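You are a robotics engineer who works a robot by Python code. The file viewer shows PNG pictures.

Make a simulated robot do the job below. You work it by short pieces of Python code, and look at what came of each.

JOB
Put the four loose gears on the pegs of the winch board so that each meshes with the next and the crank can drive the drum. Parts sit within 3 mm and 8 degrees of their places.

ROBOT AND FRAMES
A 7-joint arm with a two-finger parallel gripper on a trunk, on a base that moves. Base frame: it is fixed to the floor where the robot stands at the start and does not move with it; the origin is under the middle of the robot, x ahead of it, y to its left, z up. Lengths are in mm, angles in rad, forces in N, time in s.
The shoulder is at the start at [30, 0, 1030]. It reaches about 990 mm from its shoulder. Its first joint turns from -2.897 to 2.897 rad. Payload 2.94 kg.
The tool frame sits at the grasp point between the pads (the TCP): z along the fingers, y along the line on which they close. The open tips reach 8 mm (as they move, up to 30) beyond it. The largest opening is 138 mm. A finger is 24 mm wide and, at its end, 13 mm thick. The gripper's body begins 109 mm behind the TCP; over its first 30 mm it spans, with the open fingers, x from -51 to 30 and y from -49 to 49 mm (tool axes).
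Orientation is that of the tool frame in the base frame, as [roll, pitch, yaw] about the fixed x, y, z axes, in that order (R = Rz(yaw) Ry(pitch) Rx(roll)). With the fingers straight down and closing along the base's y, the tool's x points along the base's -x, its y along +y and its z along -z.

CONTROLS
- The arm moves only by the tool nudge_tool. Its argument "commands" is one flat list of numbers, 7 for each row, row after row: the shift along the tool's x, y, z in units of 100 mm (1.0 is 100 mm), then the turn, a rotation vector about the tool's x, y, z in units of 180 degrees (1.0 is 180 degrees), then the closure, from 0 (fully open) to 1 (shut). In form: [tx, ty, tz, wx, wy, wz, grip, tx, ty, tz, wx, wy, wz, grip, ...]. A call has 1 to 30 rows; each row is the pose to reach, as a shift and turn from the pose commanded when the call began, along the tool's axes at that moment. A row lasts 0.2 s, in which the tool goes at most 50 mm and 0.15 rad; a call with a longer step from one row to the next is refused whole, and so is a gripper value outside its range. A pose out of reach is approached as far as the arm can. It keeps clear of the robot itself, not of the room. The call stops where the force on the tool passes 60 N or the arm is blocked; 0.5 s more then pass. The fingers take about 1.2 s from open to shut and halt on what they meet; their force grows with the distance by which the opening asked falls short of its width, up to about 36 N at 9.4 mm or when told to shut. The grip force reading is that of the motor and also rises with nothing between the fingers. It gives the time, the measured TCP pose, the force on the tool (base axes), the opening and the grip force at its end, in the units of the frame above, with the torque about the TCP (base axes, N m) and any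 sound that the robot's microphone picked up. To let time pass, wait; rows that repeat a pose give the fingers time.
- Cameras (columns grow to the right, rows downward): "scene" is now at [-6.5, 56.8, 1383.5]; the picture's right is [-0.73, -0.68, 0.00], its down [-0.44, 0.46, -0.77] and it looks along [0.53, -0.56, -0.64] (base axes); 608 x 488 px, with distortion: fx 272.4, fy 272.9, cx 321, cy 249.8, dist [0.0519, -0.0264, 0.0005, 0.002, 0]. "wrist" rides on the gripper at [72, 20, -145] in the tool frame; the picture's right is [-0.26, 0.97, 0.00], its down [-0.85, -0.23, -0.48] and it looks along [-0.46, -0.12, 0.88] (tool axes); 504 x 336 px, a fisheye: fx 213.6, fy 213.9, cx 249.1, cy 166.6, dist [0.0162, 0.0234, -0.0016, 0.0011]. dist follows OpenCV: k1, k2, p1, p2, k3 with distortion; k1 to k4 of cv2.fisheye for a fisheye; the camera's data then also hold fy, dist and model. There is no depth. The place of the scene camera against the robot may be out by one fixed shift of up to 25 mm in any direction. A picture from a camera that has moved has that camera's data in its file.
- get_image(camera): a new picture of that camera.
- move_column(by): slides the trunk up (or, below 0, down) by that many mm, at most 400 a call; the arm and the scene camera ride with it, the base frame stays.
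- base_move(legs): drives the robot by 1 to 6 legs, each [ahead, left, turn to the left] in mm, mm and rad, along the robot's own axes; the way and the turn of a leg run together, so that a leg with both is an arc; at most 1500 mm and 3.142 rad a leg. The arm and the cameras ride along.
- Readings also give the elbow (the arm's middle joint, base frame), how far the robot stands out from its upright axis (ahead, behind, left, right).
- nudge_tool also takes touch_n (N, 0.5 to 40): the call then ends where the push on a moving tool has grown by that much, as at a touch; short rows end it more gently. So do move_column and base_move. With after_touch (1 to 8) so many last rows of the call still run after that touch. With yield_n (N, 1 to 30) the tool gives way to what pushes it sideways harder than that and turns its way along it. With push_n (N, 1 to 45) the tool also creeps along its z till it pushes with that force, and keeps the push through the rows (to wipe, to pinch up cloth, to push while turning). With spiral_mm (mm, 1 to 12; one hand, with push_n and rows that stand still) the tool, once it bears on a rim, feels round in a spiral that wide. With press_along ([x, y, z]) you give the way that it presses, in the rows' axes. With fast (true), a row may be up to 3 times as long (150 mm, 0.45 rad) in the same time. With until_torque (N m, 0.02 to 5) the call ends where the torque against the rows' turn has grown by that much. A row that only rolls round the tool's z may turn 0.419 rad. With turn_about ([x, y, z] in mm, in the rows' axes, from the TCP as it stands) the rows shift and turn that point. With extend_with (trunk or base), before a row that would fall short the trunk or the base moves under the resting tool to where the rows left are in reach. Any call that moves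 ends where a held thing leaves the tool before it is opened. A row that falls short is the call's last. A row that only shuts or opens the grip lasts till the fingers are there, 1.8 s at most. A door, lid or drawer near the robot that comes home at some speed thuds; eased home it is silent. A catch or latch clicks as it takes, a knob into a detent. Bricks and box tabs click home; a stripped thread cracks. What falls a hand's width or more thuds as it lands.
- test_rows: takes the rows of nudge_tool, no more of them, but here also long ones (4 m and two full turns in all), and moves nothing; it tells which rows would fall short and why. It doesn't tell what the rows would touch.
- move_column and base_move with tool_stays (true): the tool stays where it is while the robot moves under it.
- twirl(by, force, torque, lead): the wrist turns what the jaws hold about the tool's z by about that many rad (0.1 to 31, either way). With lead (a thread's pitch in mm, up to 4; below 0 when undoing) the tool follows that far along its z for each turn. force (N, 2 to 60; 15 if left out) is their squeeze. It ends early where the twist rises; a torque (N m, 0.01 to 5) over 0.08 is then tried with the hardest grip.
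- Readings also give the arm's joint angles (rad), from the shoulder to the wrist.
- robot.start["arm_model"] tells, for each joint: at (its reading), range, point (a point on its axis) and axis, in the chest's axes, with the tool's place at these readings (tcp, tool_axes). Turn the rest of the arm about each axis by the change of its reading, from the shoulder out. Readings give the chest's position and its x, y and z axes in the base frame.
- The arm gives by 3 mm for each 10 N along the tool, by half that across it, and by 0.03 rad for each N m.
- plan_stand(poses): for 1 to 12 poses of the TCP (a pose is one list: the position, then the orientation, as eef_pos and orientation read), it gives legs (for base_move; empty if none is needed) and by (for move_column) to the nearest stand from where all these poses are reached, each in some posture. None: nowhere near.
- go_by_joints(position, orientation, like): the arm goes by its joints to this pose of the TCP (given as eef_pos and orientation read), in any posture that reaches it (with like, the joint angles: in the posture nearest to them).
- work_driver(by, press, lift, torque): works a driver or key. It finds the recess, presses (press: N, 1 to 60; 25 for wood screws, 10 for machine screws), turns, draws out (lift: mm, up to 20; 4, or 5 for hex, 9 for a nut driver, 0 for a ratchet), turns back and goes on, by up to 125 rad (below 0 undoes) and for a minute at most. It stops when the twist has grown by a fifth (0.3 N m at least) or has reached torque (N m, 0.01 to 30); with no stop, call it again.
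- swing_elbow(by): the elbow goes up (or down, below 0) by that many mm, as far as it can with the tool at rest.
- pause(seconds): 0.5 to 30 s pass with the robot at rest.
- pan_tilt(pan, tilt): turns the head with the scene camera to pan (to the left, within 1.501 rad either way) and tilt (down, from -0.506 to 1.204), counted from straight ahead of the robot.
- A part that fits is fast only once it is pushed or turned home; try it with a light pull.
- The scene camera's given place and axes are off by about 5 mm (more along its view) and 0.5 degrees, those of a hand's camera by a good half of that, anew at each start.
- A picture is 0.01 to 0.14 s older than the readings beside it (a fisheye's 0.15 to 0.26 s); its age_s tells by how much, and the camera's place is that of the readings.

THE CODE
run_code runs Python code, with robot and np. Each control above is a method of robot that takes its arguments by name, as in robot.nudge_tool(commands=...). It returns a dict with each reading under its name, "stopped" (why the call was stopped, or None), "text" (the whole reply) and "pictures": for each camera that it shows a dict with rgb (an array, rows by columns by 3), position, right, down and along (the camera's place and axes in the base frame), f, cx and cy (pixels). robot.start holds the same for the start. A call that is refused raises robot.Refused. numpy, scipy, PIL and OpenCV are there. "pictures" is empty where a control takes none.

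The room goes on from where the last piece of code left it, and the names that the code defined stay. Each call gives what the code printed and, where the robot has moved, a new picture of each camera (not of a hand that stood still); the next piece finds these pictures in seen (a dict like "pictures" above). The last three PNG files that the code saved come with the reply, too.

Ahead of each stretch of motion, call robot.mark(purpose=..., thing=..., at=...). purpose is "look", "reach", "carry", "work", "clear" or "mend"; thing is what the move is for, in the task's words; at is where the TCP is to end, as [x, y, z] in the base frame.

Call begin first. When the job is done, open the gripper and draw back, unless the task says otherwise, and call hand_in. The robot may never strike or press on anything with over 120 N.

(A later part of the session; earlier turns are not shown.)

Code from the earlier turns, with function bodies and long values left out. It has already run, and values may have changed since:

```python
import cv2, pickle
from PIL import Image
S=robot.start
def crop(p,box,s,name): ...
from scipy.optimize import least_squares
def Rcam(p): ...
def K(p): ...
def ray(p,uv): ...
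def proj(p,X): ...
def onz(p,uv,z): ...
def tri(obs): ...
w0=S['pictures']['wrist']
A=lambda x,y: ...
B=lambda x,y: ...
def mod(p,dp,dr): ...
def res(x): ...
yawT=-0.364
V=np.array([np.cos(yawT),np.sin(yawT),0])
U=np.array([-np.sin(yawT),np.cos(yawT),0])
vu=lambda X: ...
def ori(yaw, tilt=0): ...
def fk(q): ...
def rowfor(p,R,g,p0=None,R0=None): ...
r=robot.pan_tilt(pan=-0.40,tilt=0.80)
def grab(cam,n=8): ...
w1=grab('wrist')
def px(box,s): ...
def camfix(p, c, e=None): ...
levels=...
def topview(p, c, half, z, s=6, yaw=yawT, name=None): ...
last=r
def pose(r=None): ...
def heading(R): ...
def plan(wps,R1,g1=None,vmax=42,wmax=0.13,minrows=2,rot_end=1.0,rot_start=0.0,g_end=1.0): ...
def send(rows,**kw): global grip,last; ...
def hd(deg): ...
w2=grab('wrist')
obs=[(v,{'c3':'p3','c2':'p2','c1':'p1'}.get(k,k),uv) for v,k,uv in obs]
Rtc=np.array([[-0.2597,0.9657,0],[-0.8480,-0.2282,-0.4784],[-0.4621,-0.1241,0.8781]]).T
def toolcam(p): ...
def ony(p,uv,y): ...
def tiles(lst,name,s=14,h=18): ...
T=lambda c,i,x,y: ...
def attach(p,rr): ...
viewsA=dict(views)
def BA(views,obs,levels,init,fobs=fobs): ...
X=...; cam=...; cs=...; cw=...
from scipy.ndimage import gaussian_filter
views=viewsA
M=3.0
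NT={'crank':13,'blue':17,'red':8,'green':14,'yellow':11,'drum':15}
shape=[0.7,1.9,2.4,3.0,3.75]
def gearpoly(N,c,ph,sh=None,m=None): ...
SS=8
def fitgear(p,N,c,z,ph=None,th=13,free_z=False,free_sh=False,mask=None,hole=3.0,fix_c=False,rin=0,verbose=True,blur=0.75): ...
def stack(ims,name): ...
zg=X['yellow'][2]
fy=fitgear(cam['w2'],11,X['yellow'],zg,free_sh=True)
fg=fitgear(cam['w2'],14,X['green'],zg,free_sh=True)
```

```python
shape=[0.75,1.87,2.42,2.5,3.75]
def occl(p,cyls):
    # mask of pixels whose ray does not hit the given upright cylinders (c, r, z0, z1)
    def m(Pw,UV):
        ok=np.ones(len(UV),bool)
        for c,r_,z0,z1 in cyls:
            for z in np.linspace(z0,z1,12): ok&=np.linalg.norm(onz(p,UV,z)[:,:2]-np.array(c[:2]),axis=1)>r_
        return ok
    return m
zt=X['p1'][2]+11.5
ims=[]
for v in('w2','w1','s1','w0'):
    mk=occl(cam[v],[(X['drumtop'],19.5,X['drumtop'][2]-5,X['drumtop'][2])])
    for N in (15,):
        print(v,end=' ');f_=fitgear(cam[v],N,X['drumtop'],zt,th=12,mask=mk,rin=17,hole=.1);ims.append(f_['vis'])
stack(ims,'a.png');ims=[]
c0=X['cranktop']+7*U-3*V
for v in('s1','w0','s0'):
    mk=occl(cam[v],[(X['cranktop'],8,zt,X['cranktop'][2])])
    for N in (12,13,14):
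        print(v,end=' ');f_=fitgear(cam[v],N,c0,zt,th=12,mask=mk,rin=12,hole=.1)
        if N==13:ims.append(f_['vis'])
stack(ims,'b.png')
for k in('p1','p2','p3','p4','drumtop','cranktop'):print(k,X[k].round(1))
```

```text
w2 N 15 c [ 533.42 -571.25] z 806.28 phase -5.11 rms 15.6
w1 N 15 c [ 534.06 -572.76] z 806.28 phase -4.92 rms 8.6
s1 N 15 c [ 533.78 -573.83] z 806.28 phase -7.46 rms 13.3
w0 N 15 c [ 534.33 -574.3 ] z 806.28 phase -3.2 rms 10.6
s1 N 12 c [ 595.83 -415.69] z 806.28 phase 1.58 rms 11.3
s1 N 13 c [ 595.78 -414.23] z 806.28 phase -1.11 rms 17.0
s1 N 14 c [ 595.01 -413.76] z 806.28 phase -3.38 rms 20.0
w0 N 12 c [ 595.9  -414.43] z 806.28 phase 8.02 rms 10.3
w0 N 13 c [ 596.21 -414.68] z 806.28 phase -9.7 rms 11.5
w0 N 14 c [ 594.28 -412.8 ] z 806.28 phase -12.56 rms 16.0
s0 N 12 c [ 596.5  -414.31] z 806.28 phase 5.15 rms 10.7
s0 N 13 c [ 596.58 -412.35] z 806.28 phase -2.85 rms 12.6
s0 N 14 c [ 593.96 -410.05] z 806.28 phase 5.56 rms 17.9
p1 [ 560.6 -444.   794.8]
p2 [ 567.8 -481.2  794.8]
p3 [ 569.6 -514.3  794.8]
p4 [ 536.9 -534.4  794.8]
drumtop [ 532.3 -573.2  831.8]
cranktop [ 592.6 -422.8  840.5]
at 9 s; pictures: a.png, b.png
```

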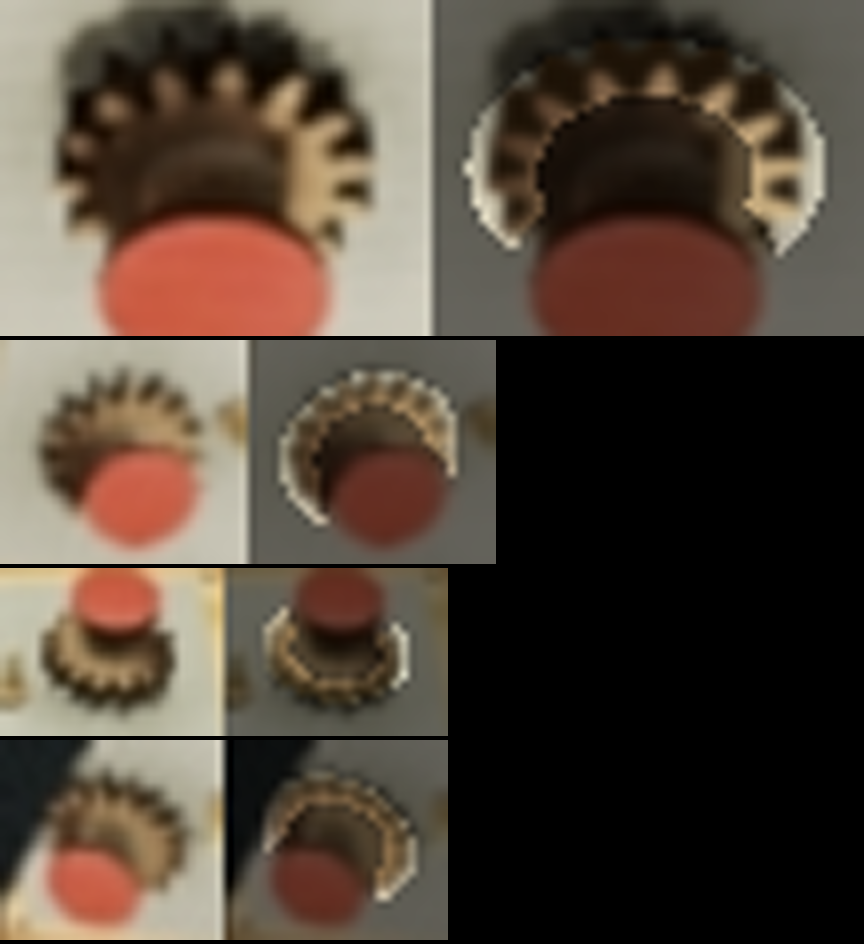

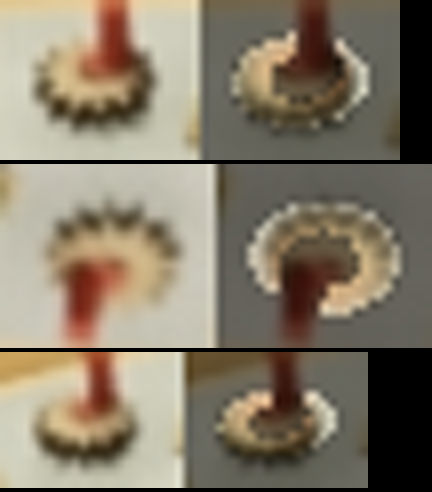

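```python
for v in('w2','w1','s1','w0'):
    mk=occl(cam[v],[(X['drumtop'],19.5,X['drumtop'][2]-5,X['drumtop'][2])])
    for N in (14,15,16):
        print(v,end=' ');f_=fitgear(cam[v],N,X['drumtop'],zt,th=12,mask=mk,rin=14,hole=.1,free_z=(v=='w2'))
c0=np.array([596,-414.5,zt]);ims=[]
for v in('s1','w0'):
    mk=occl(cam[v],[(X['cranktop'],7,zt,X['cranktop'][2]),(c0,8,zt,zt+4)])
    for N in (12,13):
      for ph in np.arange(4)/4*2*np.pi/N:
        print(v,end=' ');f_=fitgear(cam[v],N,c0,zt,ph=ph,th=12,mask=mk,rin=8,hole=.1)
Image.fromarray(np.hstack([topview(cam[v],c0,(30,30),zt,7) for v in('s1','w0','w1')])).save('a.png')
```

```text
w2 N 14 c [ 530.66 -573.9 ] z 809.59 phase 6.09 rms 19.5
w2 N 15 c [ 533.7  -570.41] z 805.0 phase -5.62 rms 18.5
w2 N 16 c [ 537.96 -562.32] z 792.87 phase 1.7 rms 24.4
w1 N 14 c [ 532.81 -572.44] z 806.28 phase 7.15 rms 9.5
w1 N 15 c [ 533.99 -572.67] z 806.28 phase -4.98 rms 8.8
w1 N 16 c [ 535.3  -572.37] z 806.28 phase 8.37 rms 13.2
s1 N 14 c [ 533.59 -574.38] z 806.28 phase 5.71 rms 10.3
s1 N 15 c [ 535.14 -574.09] z 806.28 phase -5.4 rms 12.1
s1 N 16 c [ 535.69 -574.33] z 806.28 phase 3.2 rms 13.9
w0 N 14 c [ 534.96 -573.6 ] z 806.28 phase -12.04 rms 10.5
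w0 N 15 c [ 533.97 -574.14] z 806.28 phase -4.26 rms 11.5
w0 N 16 c [ 534.9  -575.87] z 806.28 phase 4.88 rms 14.1
s1 N 12 c [ 596.51 -414.81] z 806.28 phase 4.97 rms 11.6
s1 N 12 c [ 596.22 -414.66] z 806.28 phase 5.81 rms 11.6
s1 N 12 c [ 596.14 -414.45] z 806.28 phase 6.66 rms 11.7
s1 N 12 c [ 596.64 -416.5 ] z 806.28 phase -0.58 rms 12.6
s1 N 13 c [ 597.67 -414.67] z 806.28 phase -6.3 rms 11.2
s1 N 13 c [ 597.61 -415.27] z 806.28 phase -9.44 rms 10.6
s1 N 13 c [ 597.84 -414.95] z 806.28 phase -8.05 rms 10.6
s1 N 13 c [ 597.75 -415.18] z 806.28 phase -8.28 rms 10.4
w0 N 12 c [ 596.18 -414.76] z 806.28 phase 7.77 rms 9.1
w0 N 12 c [ 595.85 -414.2 ] z 806.28 phase 8.99 rms 9.4
w0 N 12 c [ 596.5 -413.5] z 806.28 phase 11.33 rms 9.5
w0 N 12 c [ 597.09 -413.55] z 806.28 phase 13.07 rms 9.7
w0 N 13 c [ 597.7  -414.69] z 806.28 phase -5.13 rms 7.3
w0 N 13 c [ 596.34 -413.63] z 806.28 phase -0.89 rms 11.2
w0 N 13 c [ 597.66 -414.75] z 806.28 phase -5.52 rms 7.5
w0 N 13 c [ 597.82 -414.67] z 806.28 phase -5.38 rms 7.4
at 9 s; pictures: a.png
```

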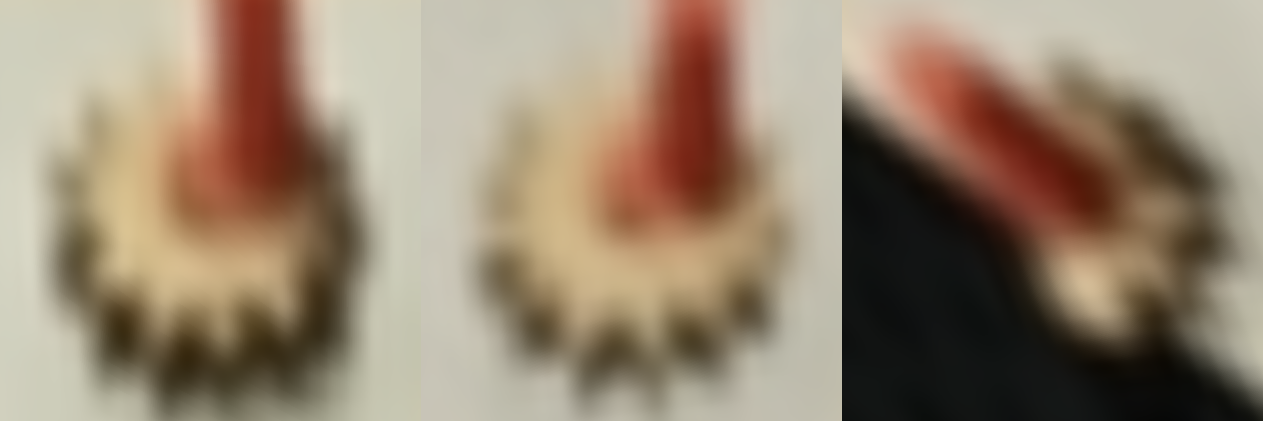

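```python
PC={'crank':np.array([596.5,-415.]),'blue':X['p1'][:2],'red':X['p2'][:2],'green':X['p3'][:2],'yellow':X['p4'][:2],'drum':np.array([533.,-572.8])}
chain=['crank','blue','red','green','yellow','drum']
def ang(a,b): d=PC[b]-PC[a];return np.arctan2(d[1],d[0])-yawT
def wrapN(ph,N): pit=2*np.pi/N;return (ph+pit/2)%pit-pit/2
def mate(a,pha,b):
    al=ang(a,b);return wrapN(al+np.pi-(np.pi-NT[a]*(al-pha))/NT[b],NT[b])
def prop(a,pha):
    ph={a:pha};i=chain.index(a)
    for j in range(i+1,6):ph[chain[j]]=mate(chain[j-1],ph[chain[j-1]],chain[j])
    for j in range(i-1,-1,-1):ph[chain[j]]=mate(chain[j+1],ph[chain[j+1]],chain[j])
    return {k:round(float(np.degrees(ph[k])),1) for k in chain}
print('from drum',prop('drum',np.radians(-5)));print('from crank',prop('crank',np.radians(-6.5)))
print({(a,b):(round(np.degrees(ang(a,b)),1),round(np.linalg.norm(PC[a]-PC[b]),1)) for a,b in zip(chain,chain[1:])})
def clear(g,axis_deg,others,off=0,extra=0,half=None):
    # smallest gap between finger footprints and the tip circles of others; off: shift of the fingers along heading (axis+90)
    a=yawT+np.radians(axis_deg);e=np.array([np.cos(a),np.sin(a)]);n=np.array([-e[1],e[0]]);h=(M*NT[g]/2+2.3 if half is None else half)+extra;out={}
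    for o in others:
        d=PC[o]-PC[g];al=abs(d@e);pe=d@n-off
        out[o]=round(float(np.hypot(max(h-al,0,al-h-13),max(abs(pe)-12,0))-(M*NT[o]/2+2.5)),1)
    return out
for ax in range(-15,46,10):print(ax,clear('yellow',ax,['drum']),clear('green',ax-45,['yellow']),ax-45,clear('red',ax,['green']),clear('blue',ax-15,['red','crank']),ax-15)
```

```text
from drum {'crank': -9.5, 'blue': 7.0, 'red': 5.4, 'green': 8.9, 'yellow': -6.7, 'drum': -5.0}
from crank {'crank': -6.5, 'blue': 4.7, 'red': 10.3, 'green': 6.1, 'yellow': -3.1, 'drum': -7.6}
{('crank', 'blue'): (np.float64(-120.1), np.float64(46.1)), ('blue', 'red'): (np.float64(-58.3), np.float64(37.8)), ('red', 'green'): (np.float64(-66.0), np.float64(33.2)), ('green', 'yellow'): (np.float64(-127.6), np.float64(38.4)), ('yellow', 'drum'): (np.float64(-75.0), np.float64(38.6))}
-15 {'drum': -3.6} {'yellow': 6.0} -60 {'green': -9.7} {'red': -8.6, 'crank': 22.0} -30
-5 {'drum': -0.1} {'yellow': 10.6} -50 {'green': -6.5} {'red': -3.1, 'crank': 16.8} -20
5 {'drum': 3.7} {'yellow': 15.1} -40 {'green': -3.8} {'red': 1.9, 'crank': 11.5} -10
15 {'drum': 7.5} {'yellow': 12.8} -30 {'green': -0.8} {'red': 7.2, 'crank': 6.3} 0
25 {'drum': 3.7} {'yellow': 8.2} -20 {'green': 1.8} {'red': 12.4, 'crank': 1.3} 10
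35 {'drum': -0.1} {'yellow': 3.7} -10 {'green': -1.4} {'red': 17.6, 'crank': -4.4} 20
45 {'drum': -3.6} {'yellow': -0.6} 0 {'green': -4.3} {'red': 22.6, 'crank': -11.0} 30
at 9 s; pictures: none, as the robot has not moved
```

```python
tgt=np.r_[fy['c'][:2],812.5]
robot.mark(purpose="reach",thing="yellow gear",at=[float(a) for a in tgt])
send(plan([tgt],hd(90.1),1-54/138,vmax=18,rot_end=.7))
def look(name):
    p=attach(grab('wrist'),last);views[name]=p;cam[name]=camfix(p,cw);return cam[name]
q=look('w3');crop(q,(170,100,330,220),7,'a.png')
f_=fitgear(q,11,fy['c'],zg,ph=fy['ph'],th=12,free_z=True)
print(q['tcp'][0]-q['fk'],pose()[1].inv().apply(f_['c']-pose()[0]))
```

```text
{'time': 10.3, 'eef_pos': [490.1, -673.7, 814.6], 'orientation': [3.14, -0.003, -1.932], 'ft_force': [-0.5, -0.2, 0.6], 'ft_torque': [0.0, -0.02, 0.0], 'gripper_width': 53.5, 'finger_force': 0.0, 'stopped': None} heading 90.16
["joints allow a turn about the tool's z of: [4.538, -1.92]"]
N 11 c [ 490.15 -673.47] z 790.33 phase -16.34 rms 11.3
[-0.1859484  -2.01722761  0.82818257] [-3.05852755e-01 -6.98382582e-04  2.42653882e+01]
at 10 s; pictures: scene, wrist, a.png
```

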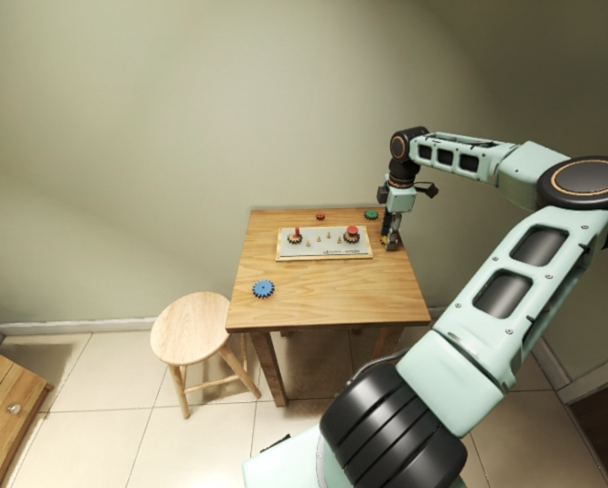

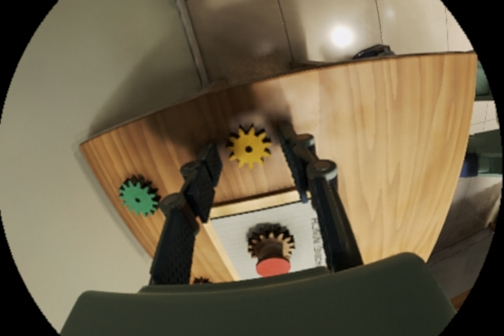

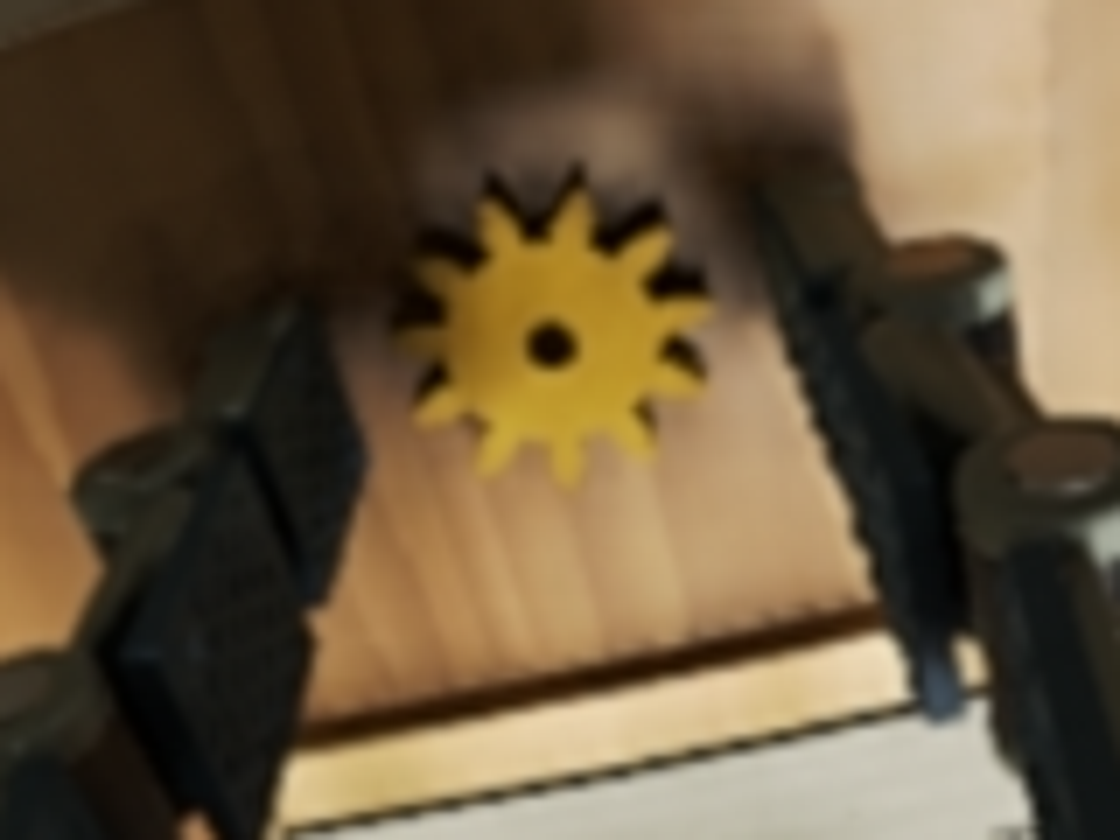

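```python
def cl(w): return float(1-w/138)
send([0,0,.03,0,0,0,cl(44), 0,0,.03,0,0,0,cl(30), 0,0,.03,0,0,0,cl(30), 0,0,.03,0,0,0,cl(30)])
q=look('w4');crop(q,(170,100,330,220),7,'a.png')
def fingermask(p,w):
    # pixels not covered by the fingers
    P,R=p['tcp'];im=np.zeros(p['rgb'].shape[:2],np.uint8)
    for sgn in(-1,1):
        B_=np.array([[x,sgn*y,z] for x in(-13,13) for y in(w/2-.3,w/2+16) for z in(-40,30.5)])
        uv=proj(p,P+R.apply(B_));cv2.fillConvexPoly(im,cv2.convexHull(np.round(uv).astype(np.int32)),1)
    return lambda Pw,UV:im[UV[:,1],UV[:,0]]==0
def inhand(q,g,zt_,ph=None,free_z=True,xy=(0,0)):
    P,R=q['tcp'];f_=fitgear(q,NT[g],P+R.apply([xy[0],xy[1],zt_]),(P+R.apply([0,0,zt_]))[2],ph=ph,th=12,free_z=free_z,mask=fingermask(q,last['gripper_width']))
    f_['t']=R.inv().apply(f_['c']-P);f_['rel']=wrapN(f_['ph']-(heading(R)-yawT-np.pi/2),NT[g])
    print('in hand',f_['t'].round(2),'tooth vs axis',round(np.degrees(f_['rel']),2));return f_
h=inhand(q,'yellow',21.3,fy['ph']);stack([h['vis']],'b.png')
```

```text
{'time': 11.4, 'eef_pos': [491.0, -673.6, 812.5], 'orientation': [3.141, -0.003, -1.932], 'ft_force': [-0.8, 1.2, 3.5], 'ft_torque': [0.01, 0.0, -0.01], 'gripper_width': 38.4, 'finger_force': 26.5, 'stopped': None} heading 90.16
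['mean force: [-0.76, 0.15, 3.8]', "joints allow a turn about the tool's z of: [4.538, -1.92]"]
N 11 c [ 492.05 -672.59] z 788.39 phase -16.25 rms 14.8
in hand [-1.39 -0.64 24.11] tooth vs axis 16.31
at 11 s; pictures: scene, wrist, a.png, b.png
```

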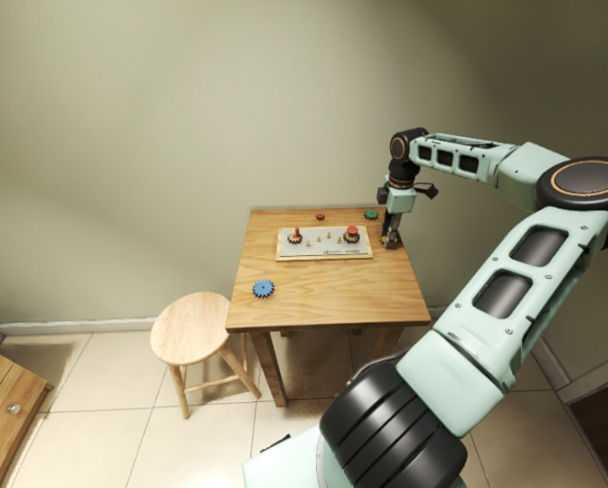

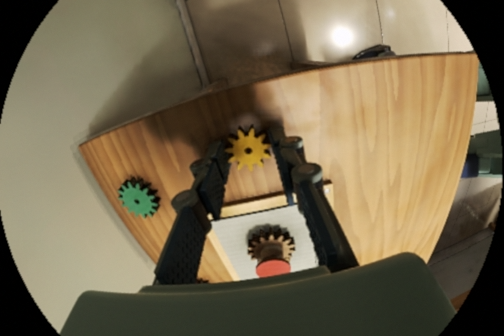

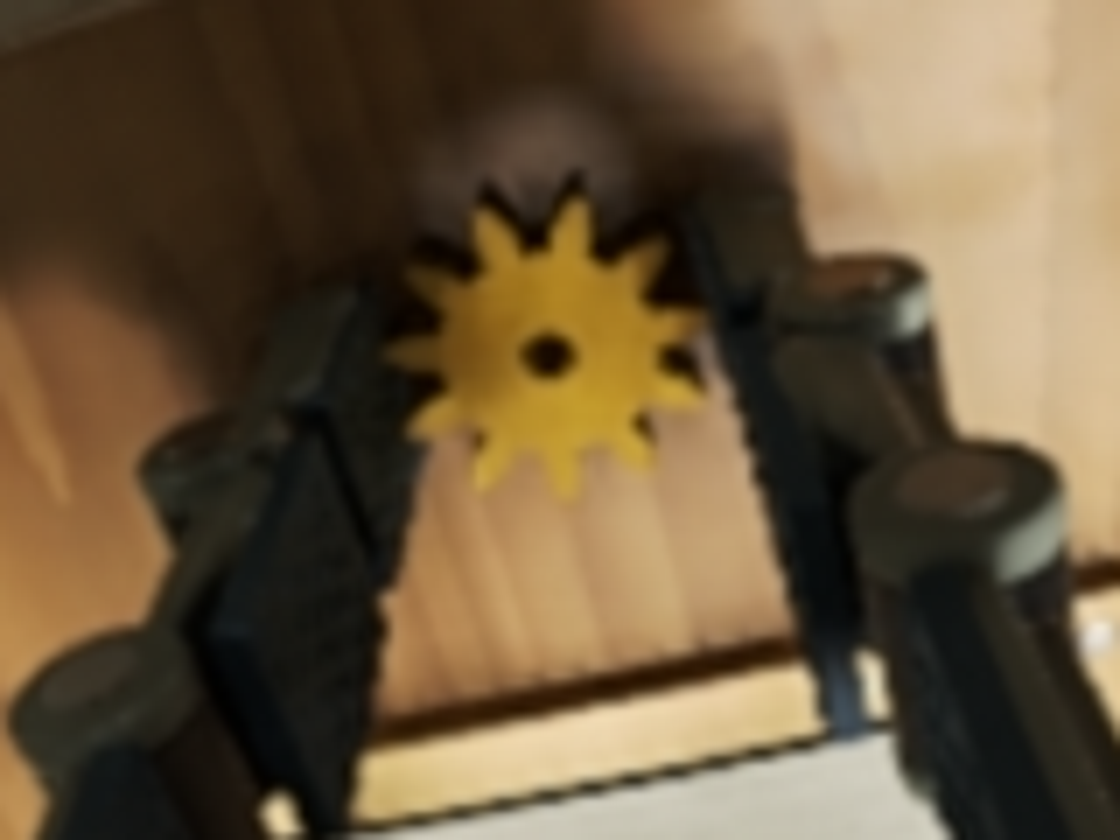

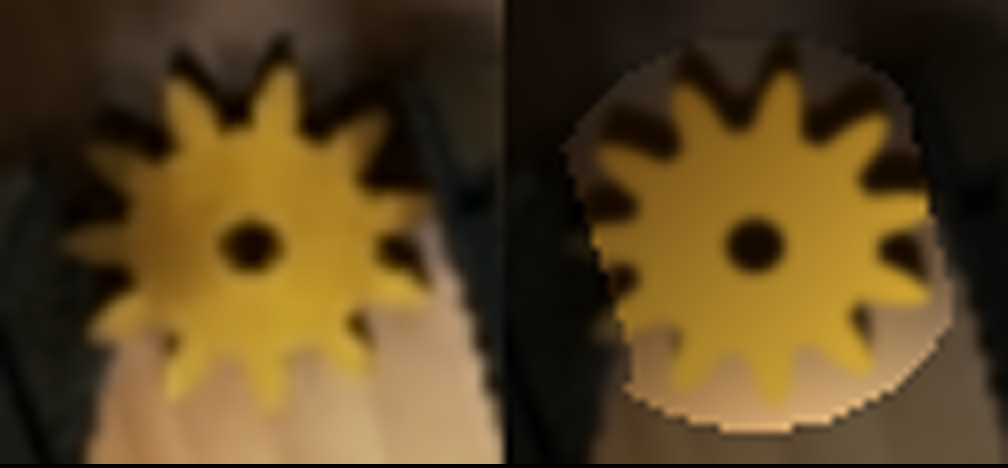

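```python
p,R=pose();tgt=np.r_[X['p4'][:2],922]
rows=plan([p+[0,0,35],p*[1,1,0]*.75+tgt*[1,1,0]*.25+[0,0,905],tgt],hd(100.4),vmax=32,rot_start=.2)
robot.mark(purpose="carry",thing="yellow gear",at=[float(X['p4'][0]),float(X['p4'][1]),830.])
send(rows)
q=look('w5');crop(q,(170,80,330,260),6,'a.png')
h5=inhand(q,'yellow',22.4,np.radians(-6));stack([h5['vis']],'b.png')
```

```text
{'time': 13.4, 'eef_pos': [513.3, -605.3, 914.7], 'orientation': [3.141, -0.001, -1.828], 'ft_force': [0.1, 0.8, 0.4], 'ft_torque': [-0.07, 0.02, -0.01], 'gripper_width': 30.1, 'finger_force': 0.0, 'stopped': 'stopped in row 8: the held thing left the tool; the commanded pose is now the measured one'} heading 96.12
["joints allow a turn about the tool's z of: [4.538, -1.92]", 'heard: thud', 'stopped in row 8: the held thing left the tool; the commanded pose is now the measured one']
N 11 c [ 515.08 -603.11] z 885.63 phase -5.46 rms 30.0
in hand [-2.6  -1.18 29.06] tooth vs axis -11.58
at 17 s; pictures: scene, wrist, a.png, b.png
```

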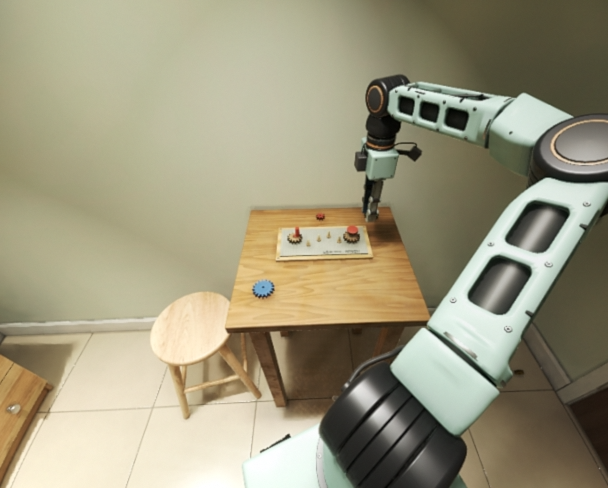

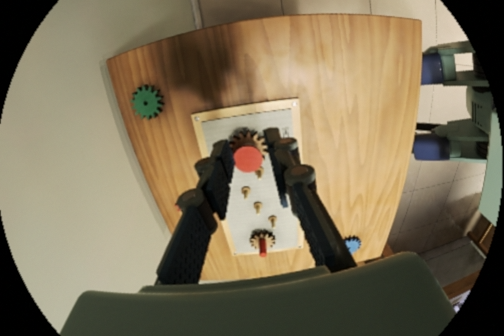

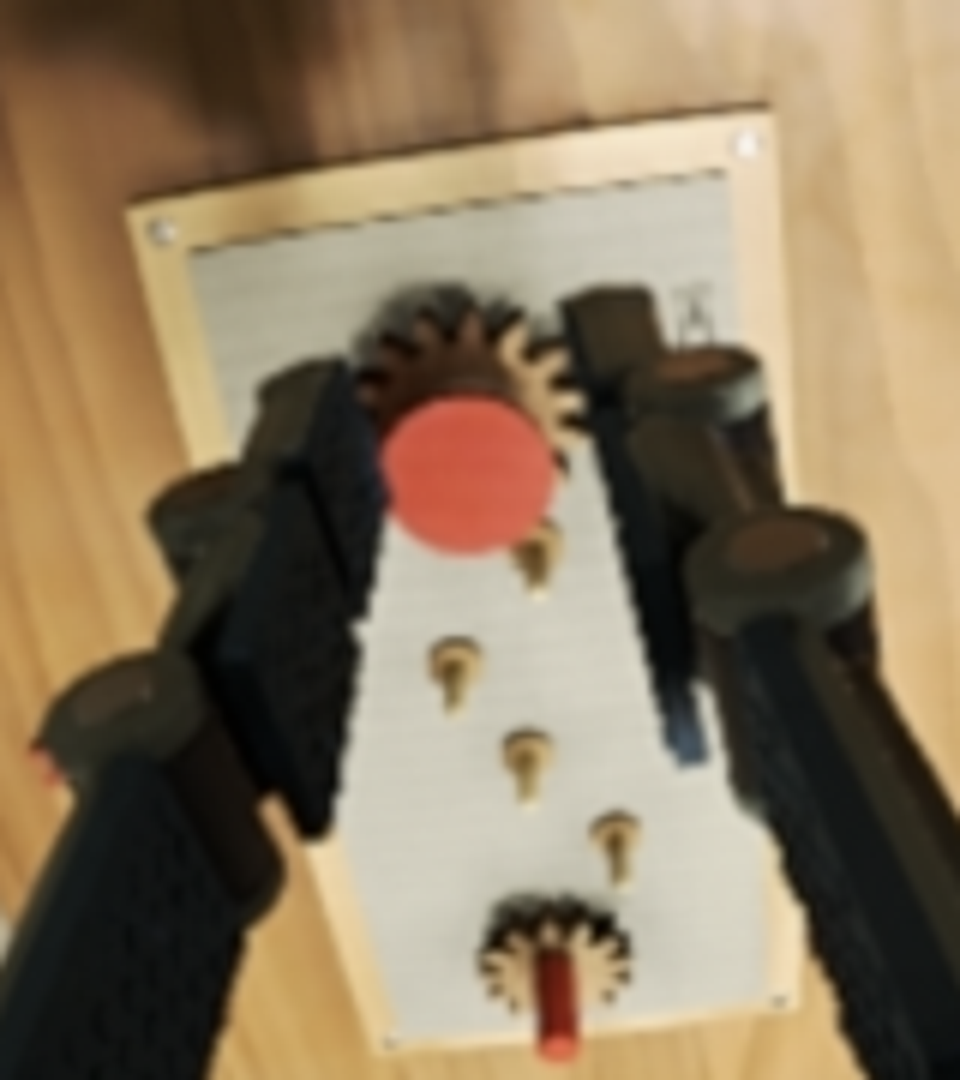

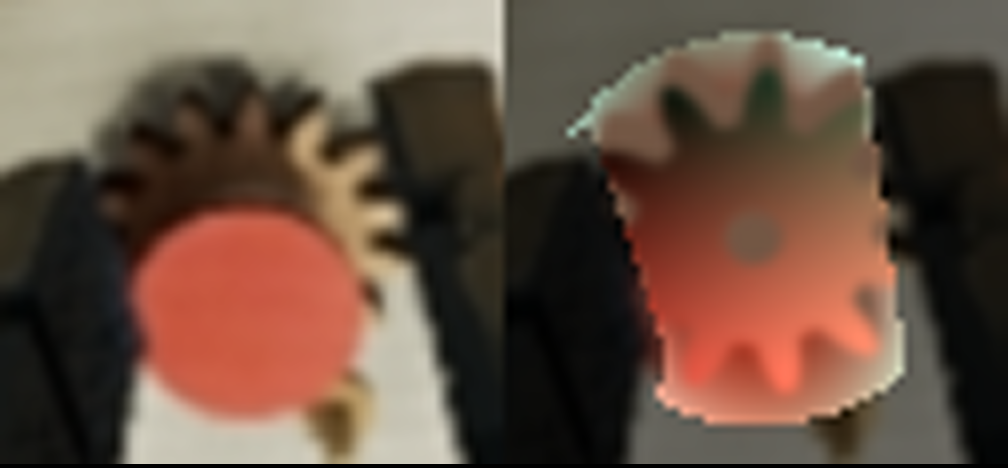

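```python
s5=grab('scene');print(last['text'])
a=Image.fromarray(s5['rgb']).crop((470,320,590,420)).resize((960,800),Image.BICUBIC)
a=(255*(np.array(a)/255.)**.6).astype(np.uint8);Image.fromarray(a).save('a.png')
Image.fromarray(cv2.resize((255*(q['rgb']/255.)**.7).astype(np.uint8),None,fx=3,fy=3,interpolation=cv2.INTER_CUBIC)).save('b.png')
crop(s5,(0,0,608,488),2,'c.png')
cam['s5']=camfix(s5,cs);P=onz(cam['s5'],(519,372),6);print(P,vu(P))
```

```text
time: 13.4
eef_pos: [513.3, -605.3, 914.7]
orientation: [3.141, -0.001, -1.828]
ft_force: [0.1, 0.8, 0.4]
ft_torque: [-0.07, 0.02, -0.01]
gripper_width: 30.1
finger_force: 0.0
joint angles: [-1.845, -1.066, -1.703, 1.508, -1.056, 1.484, -1.164]
elbow: [161.2, -629.9, 1198.5]
joints allow a turn about the tool's z of: [4.538, -1.92]
trunk travel left (down, up): [-250.0, 204.0]
robot x, y, heading: [14.2, -329.7, -0.004]
stands out: [553.0, 283.0, 283.0, 365.0]
chest position: [14.1, -331.4, 1028.7]
chest axes: [[1.0, -0.0047, -0.0002], [0.0047, 1.0, -0.0005], [0.0002, 0.0005, 1.0]]
head pan, tilt: [-0.4, 0.798]
heard: thud
stopped in row 8: the held thing left the tool; the commanded pose is now the measured one
[  111.51336834 -1317.33024614     6.        ] [  573. -1191.     6.]
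at 18 s; pictures: a.png, b.png, c.png
```

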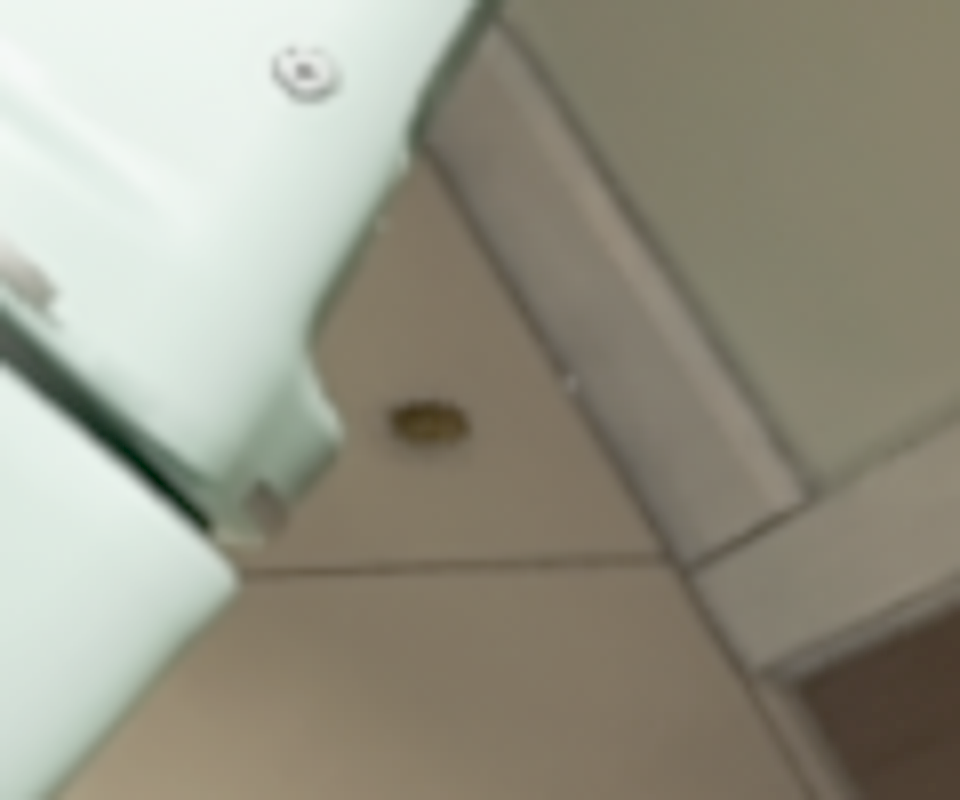

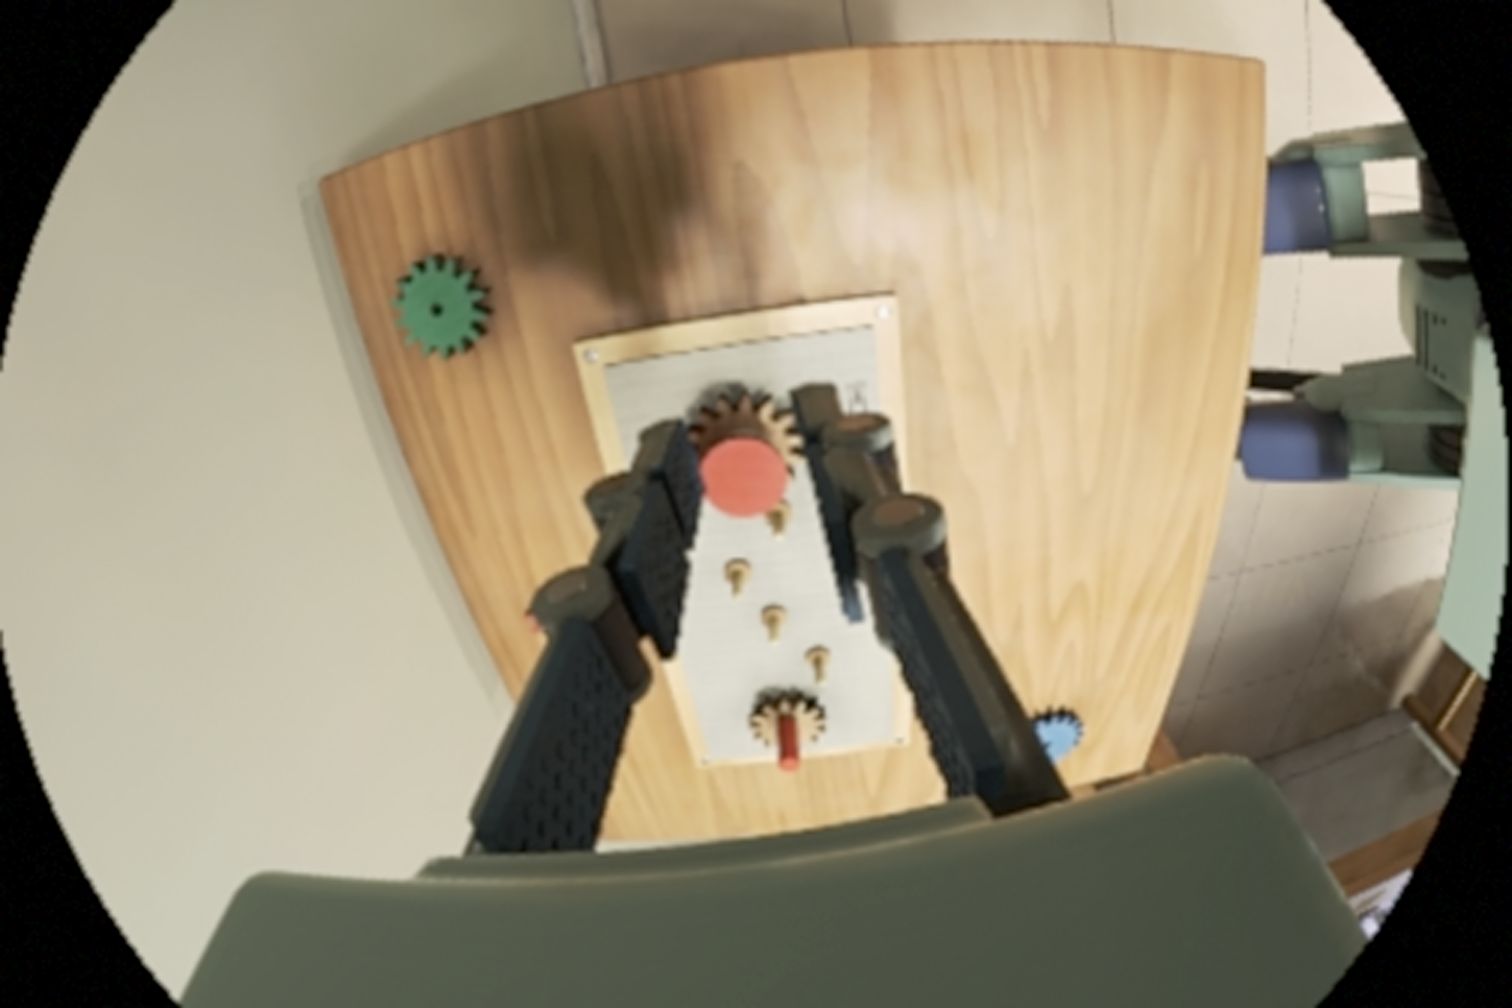

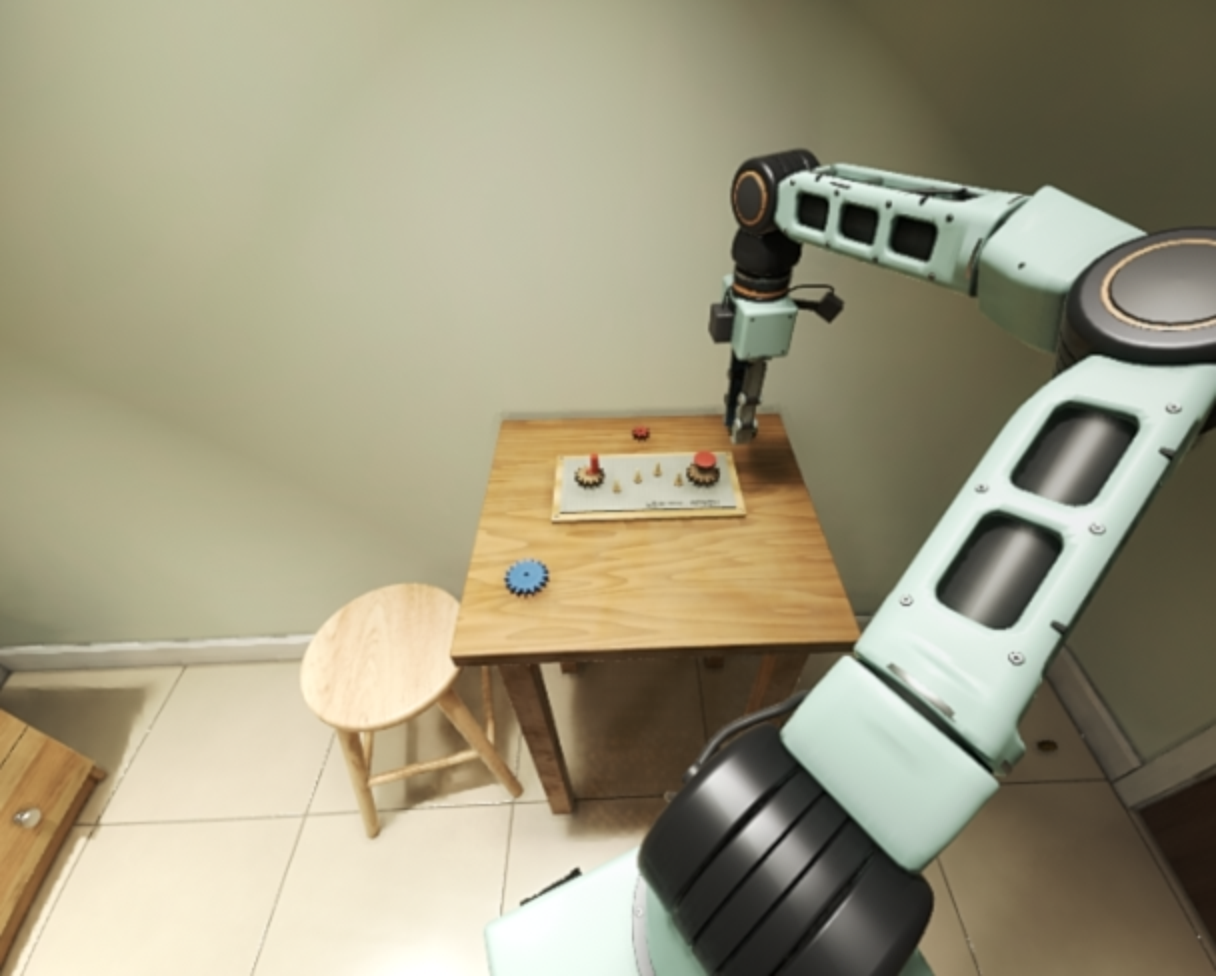

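```python
tc=toolcam(w2)
def overlay(p,w,name,zs=(29.7,)):
    box=(200,110,320,230);s_=9
    im=Image.fromarray(p['rgb']).crop(box).resize((120*s_,120*s_),Image.BICUBIC);a=(255*(np.array(im)/255.)**.45).astype(np.uint8).copy()
    for sg in(-1,1):
        for x in(-12,12):
            for z in (30,25,20,10,0,-10,-20,-30):
                u=(proj(tc,[x,sg*w/2,z])-box[:2]+.5)*s_-.5;cv2.circle(a,tuple(int(round(k)) for k in u),3,(255,0,0) if z==30 else (0,0,255),-1)
    Image.fromarray(a).save(name)
overlay(cam['w4'],38.4,'a.png');overlay(cam['w5'],30.1,'b.png');overlay(cam['w3'],53.5,'c.png')
```

```text
at 18 s; pictures: a.png, b.png, c.png
```

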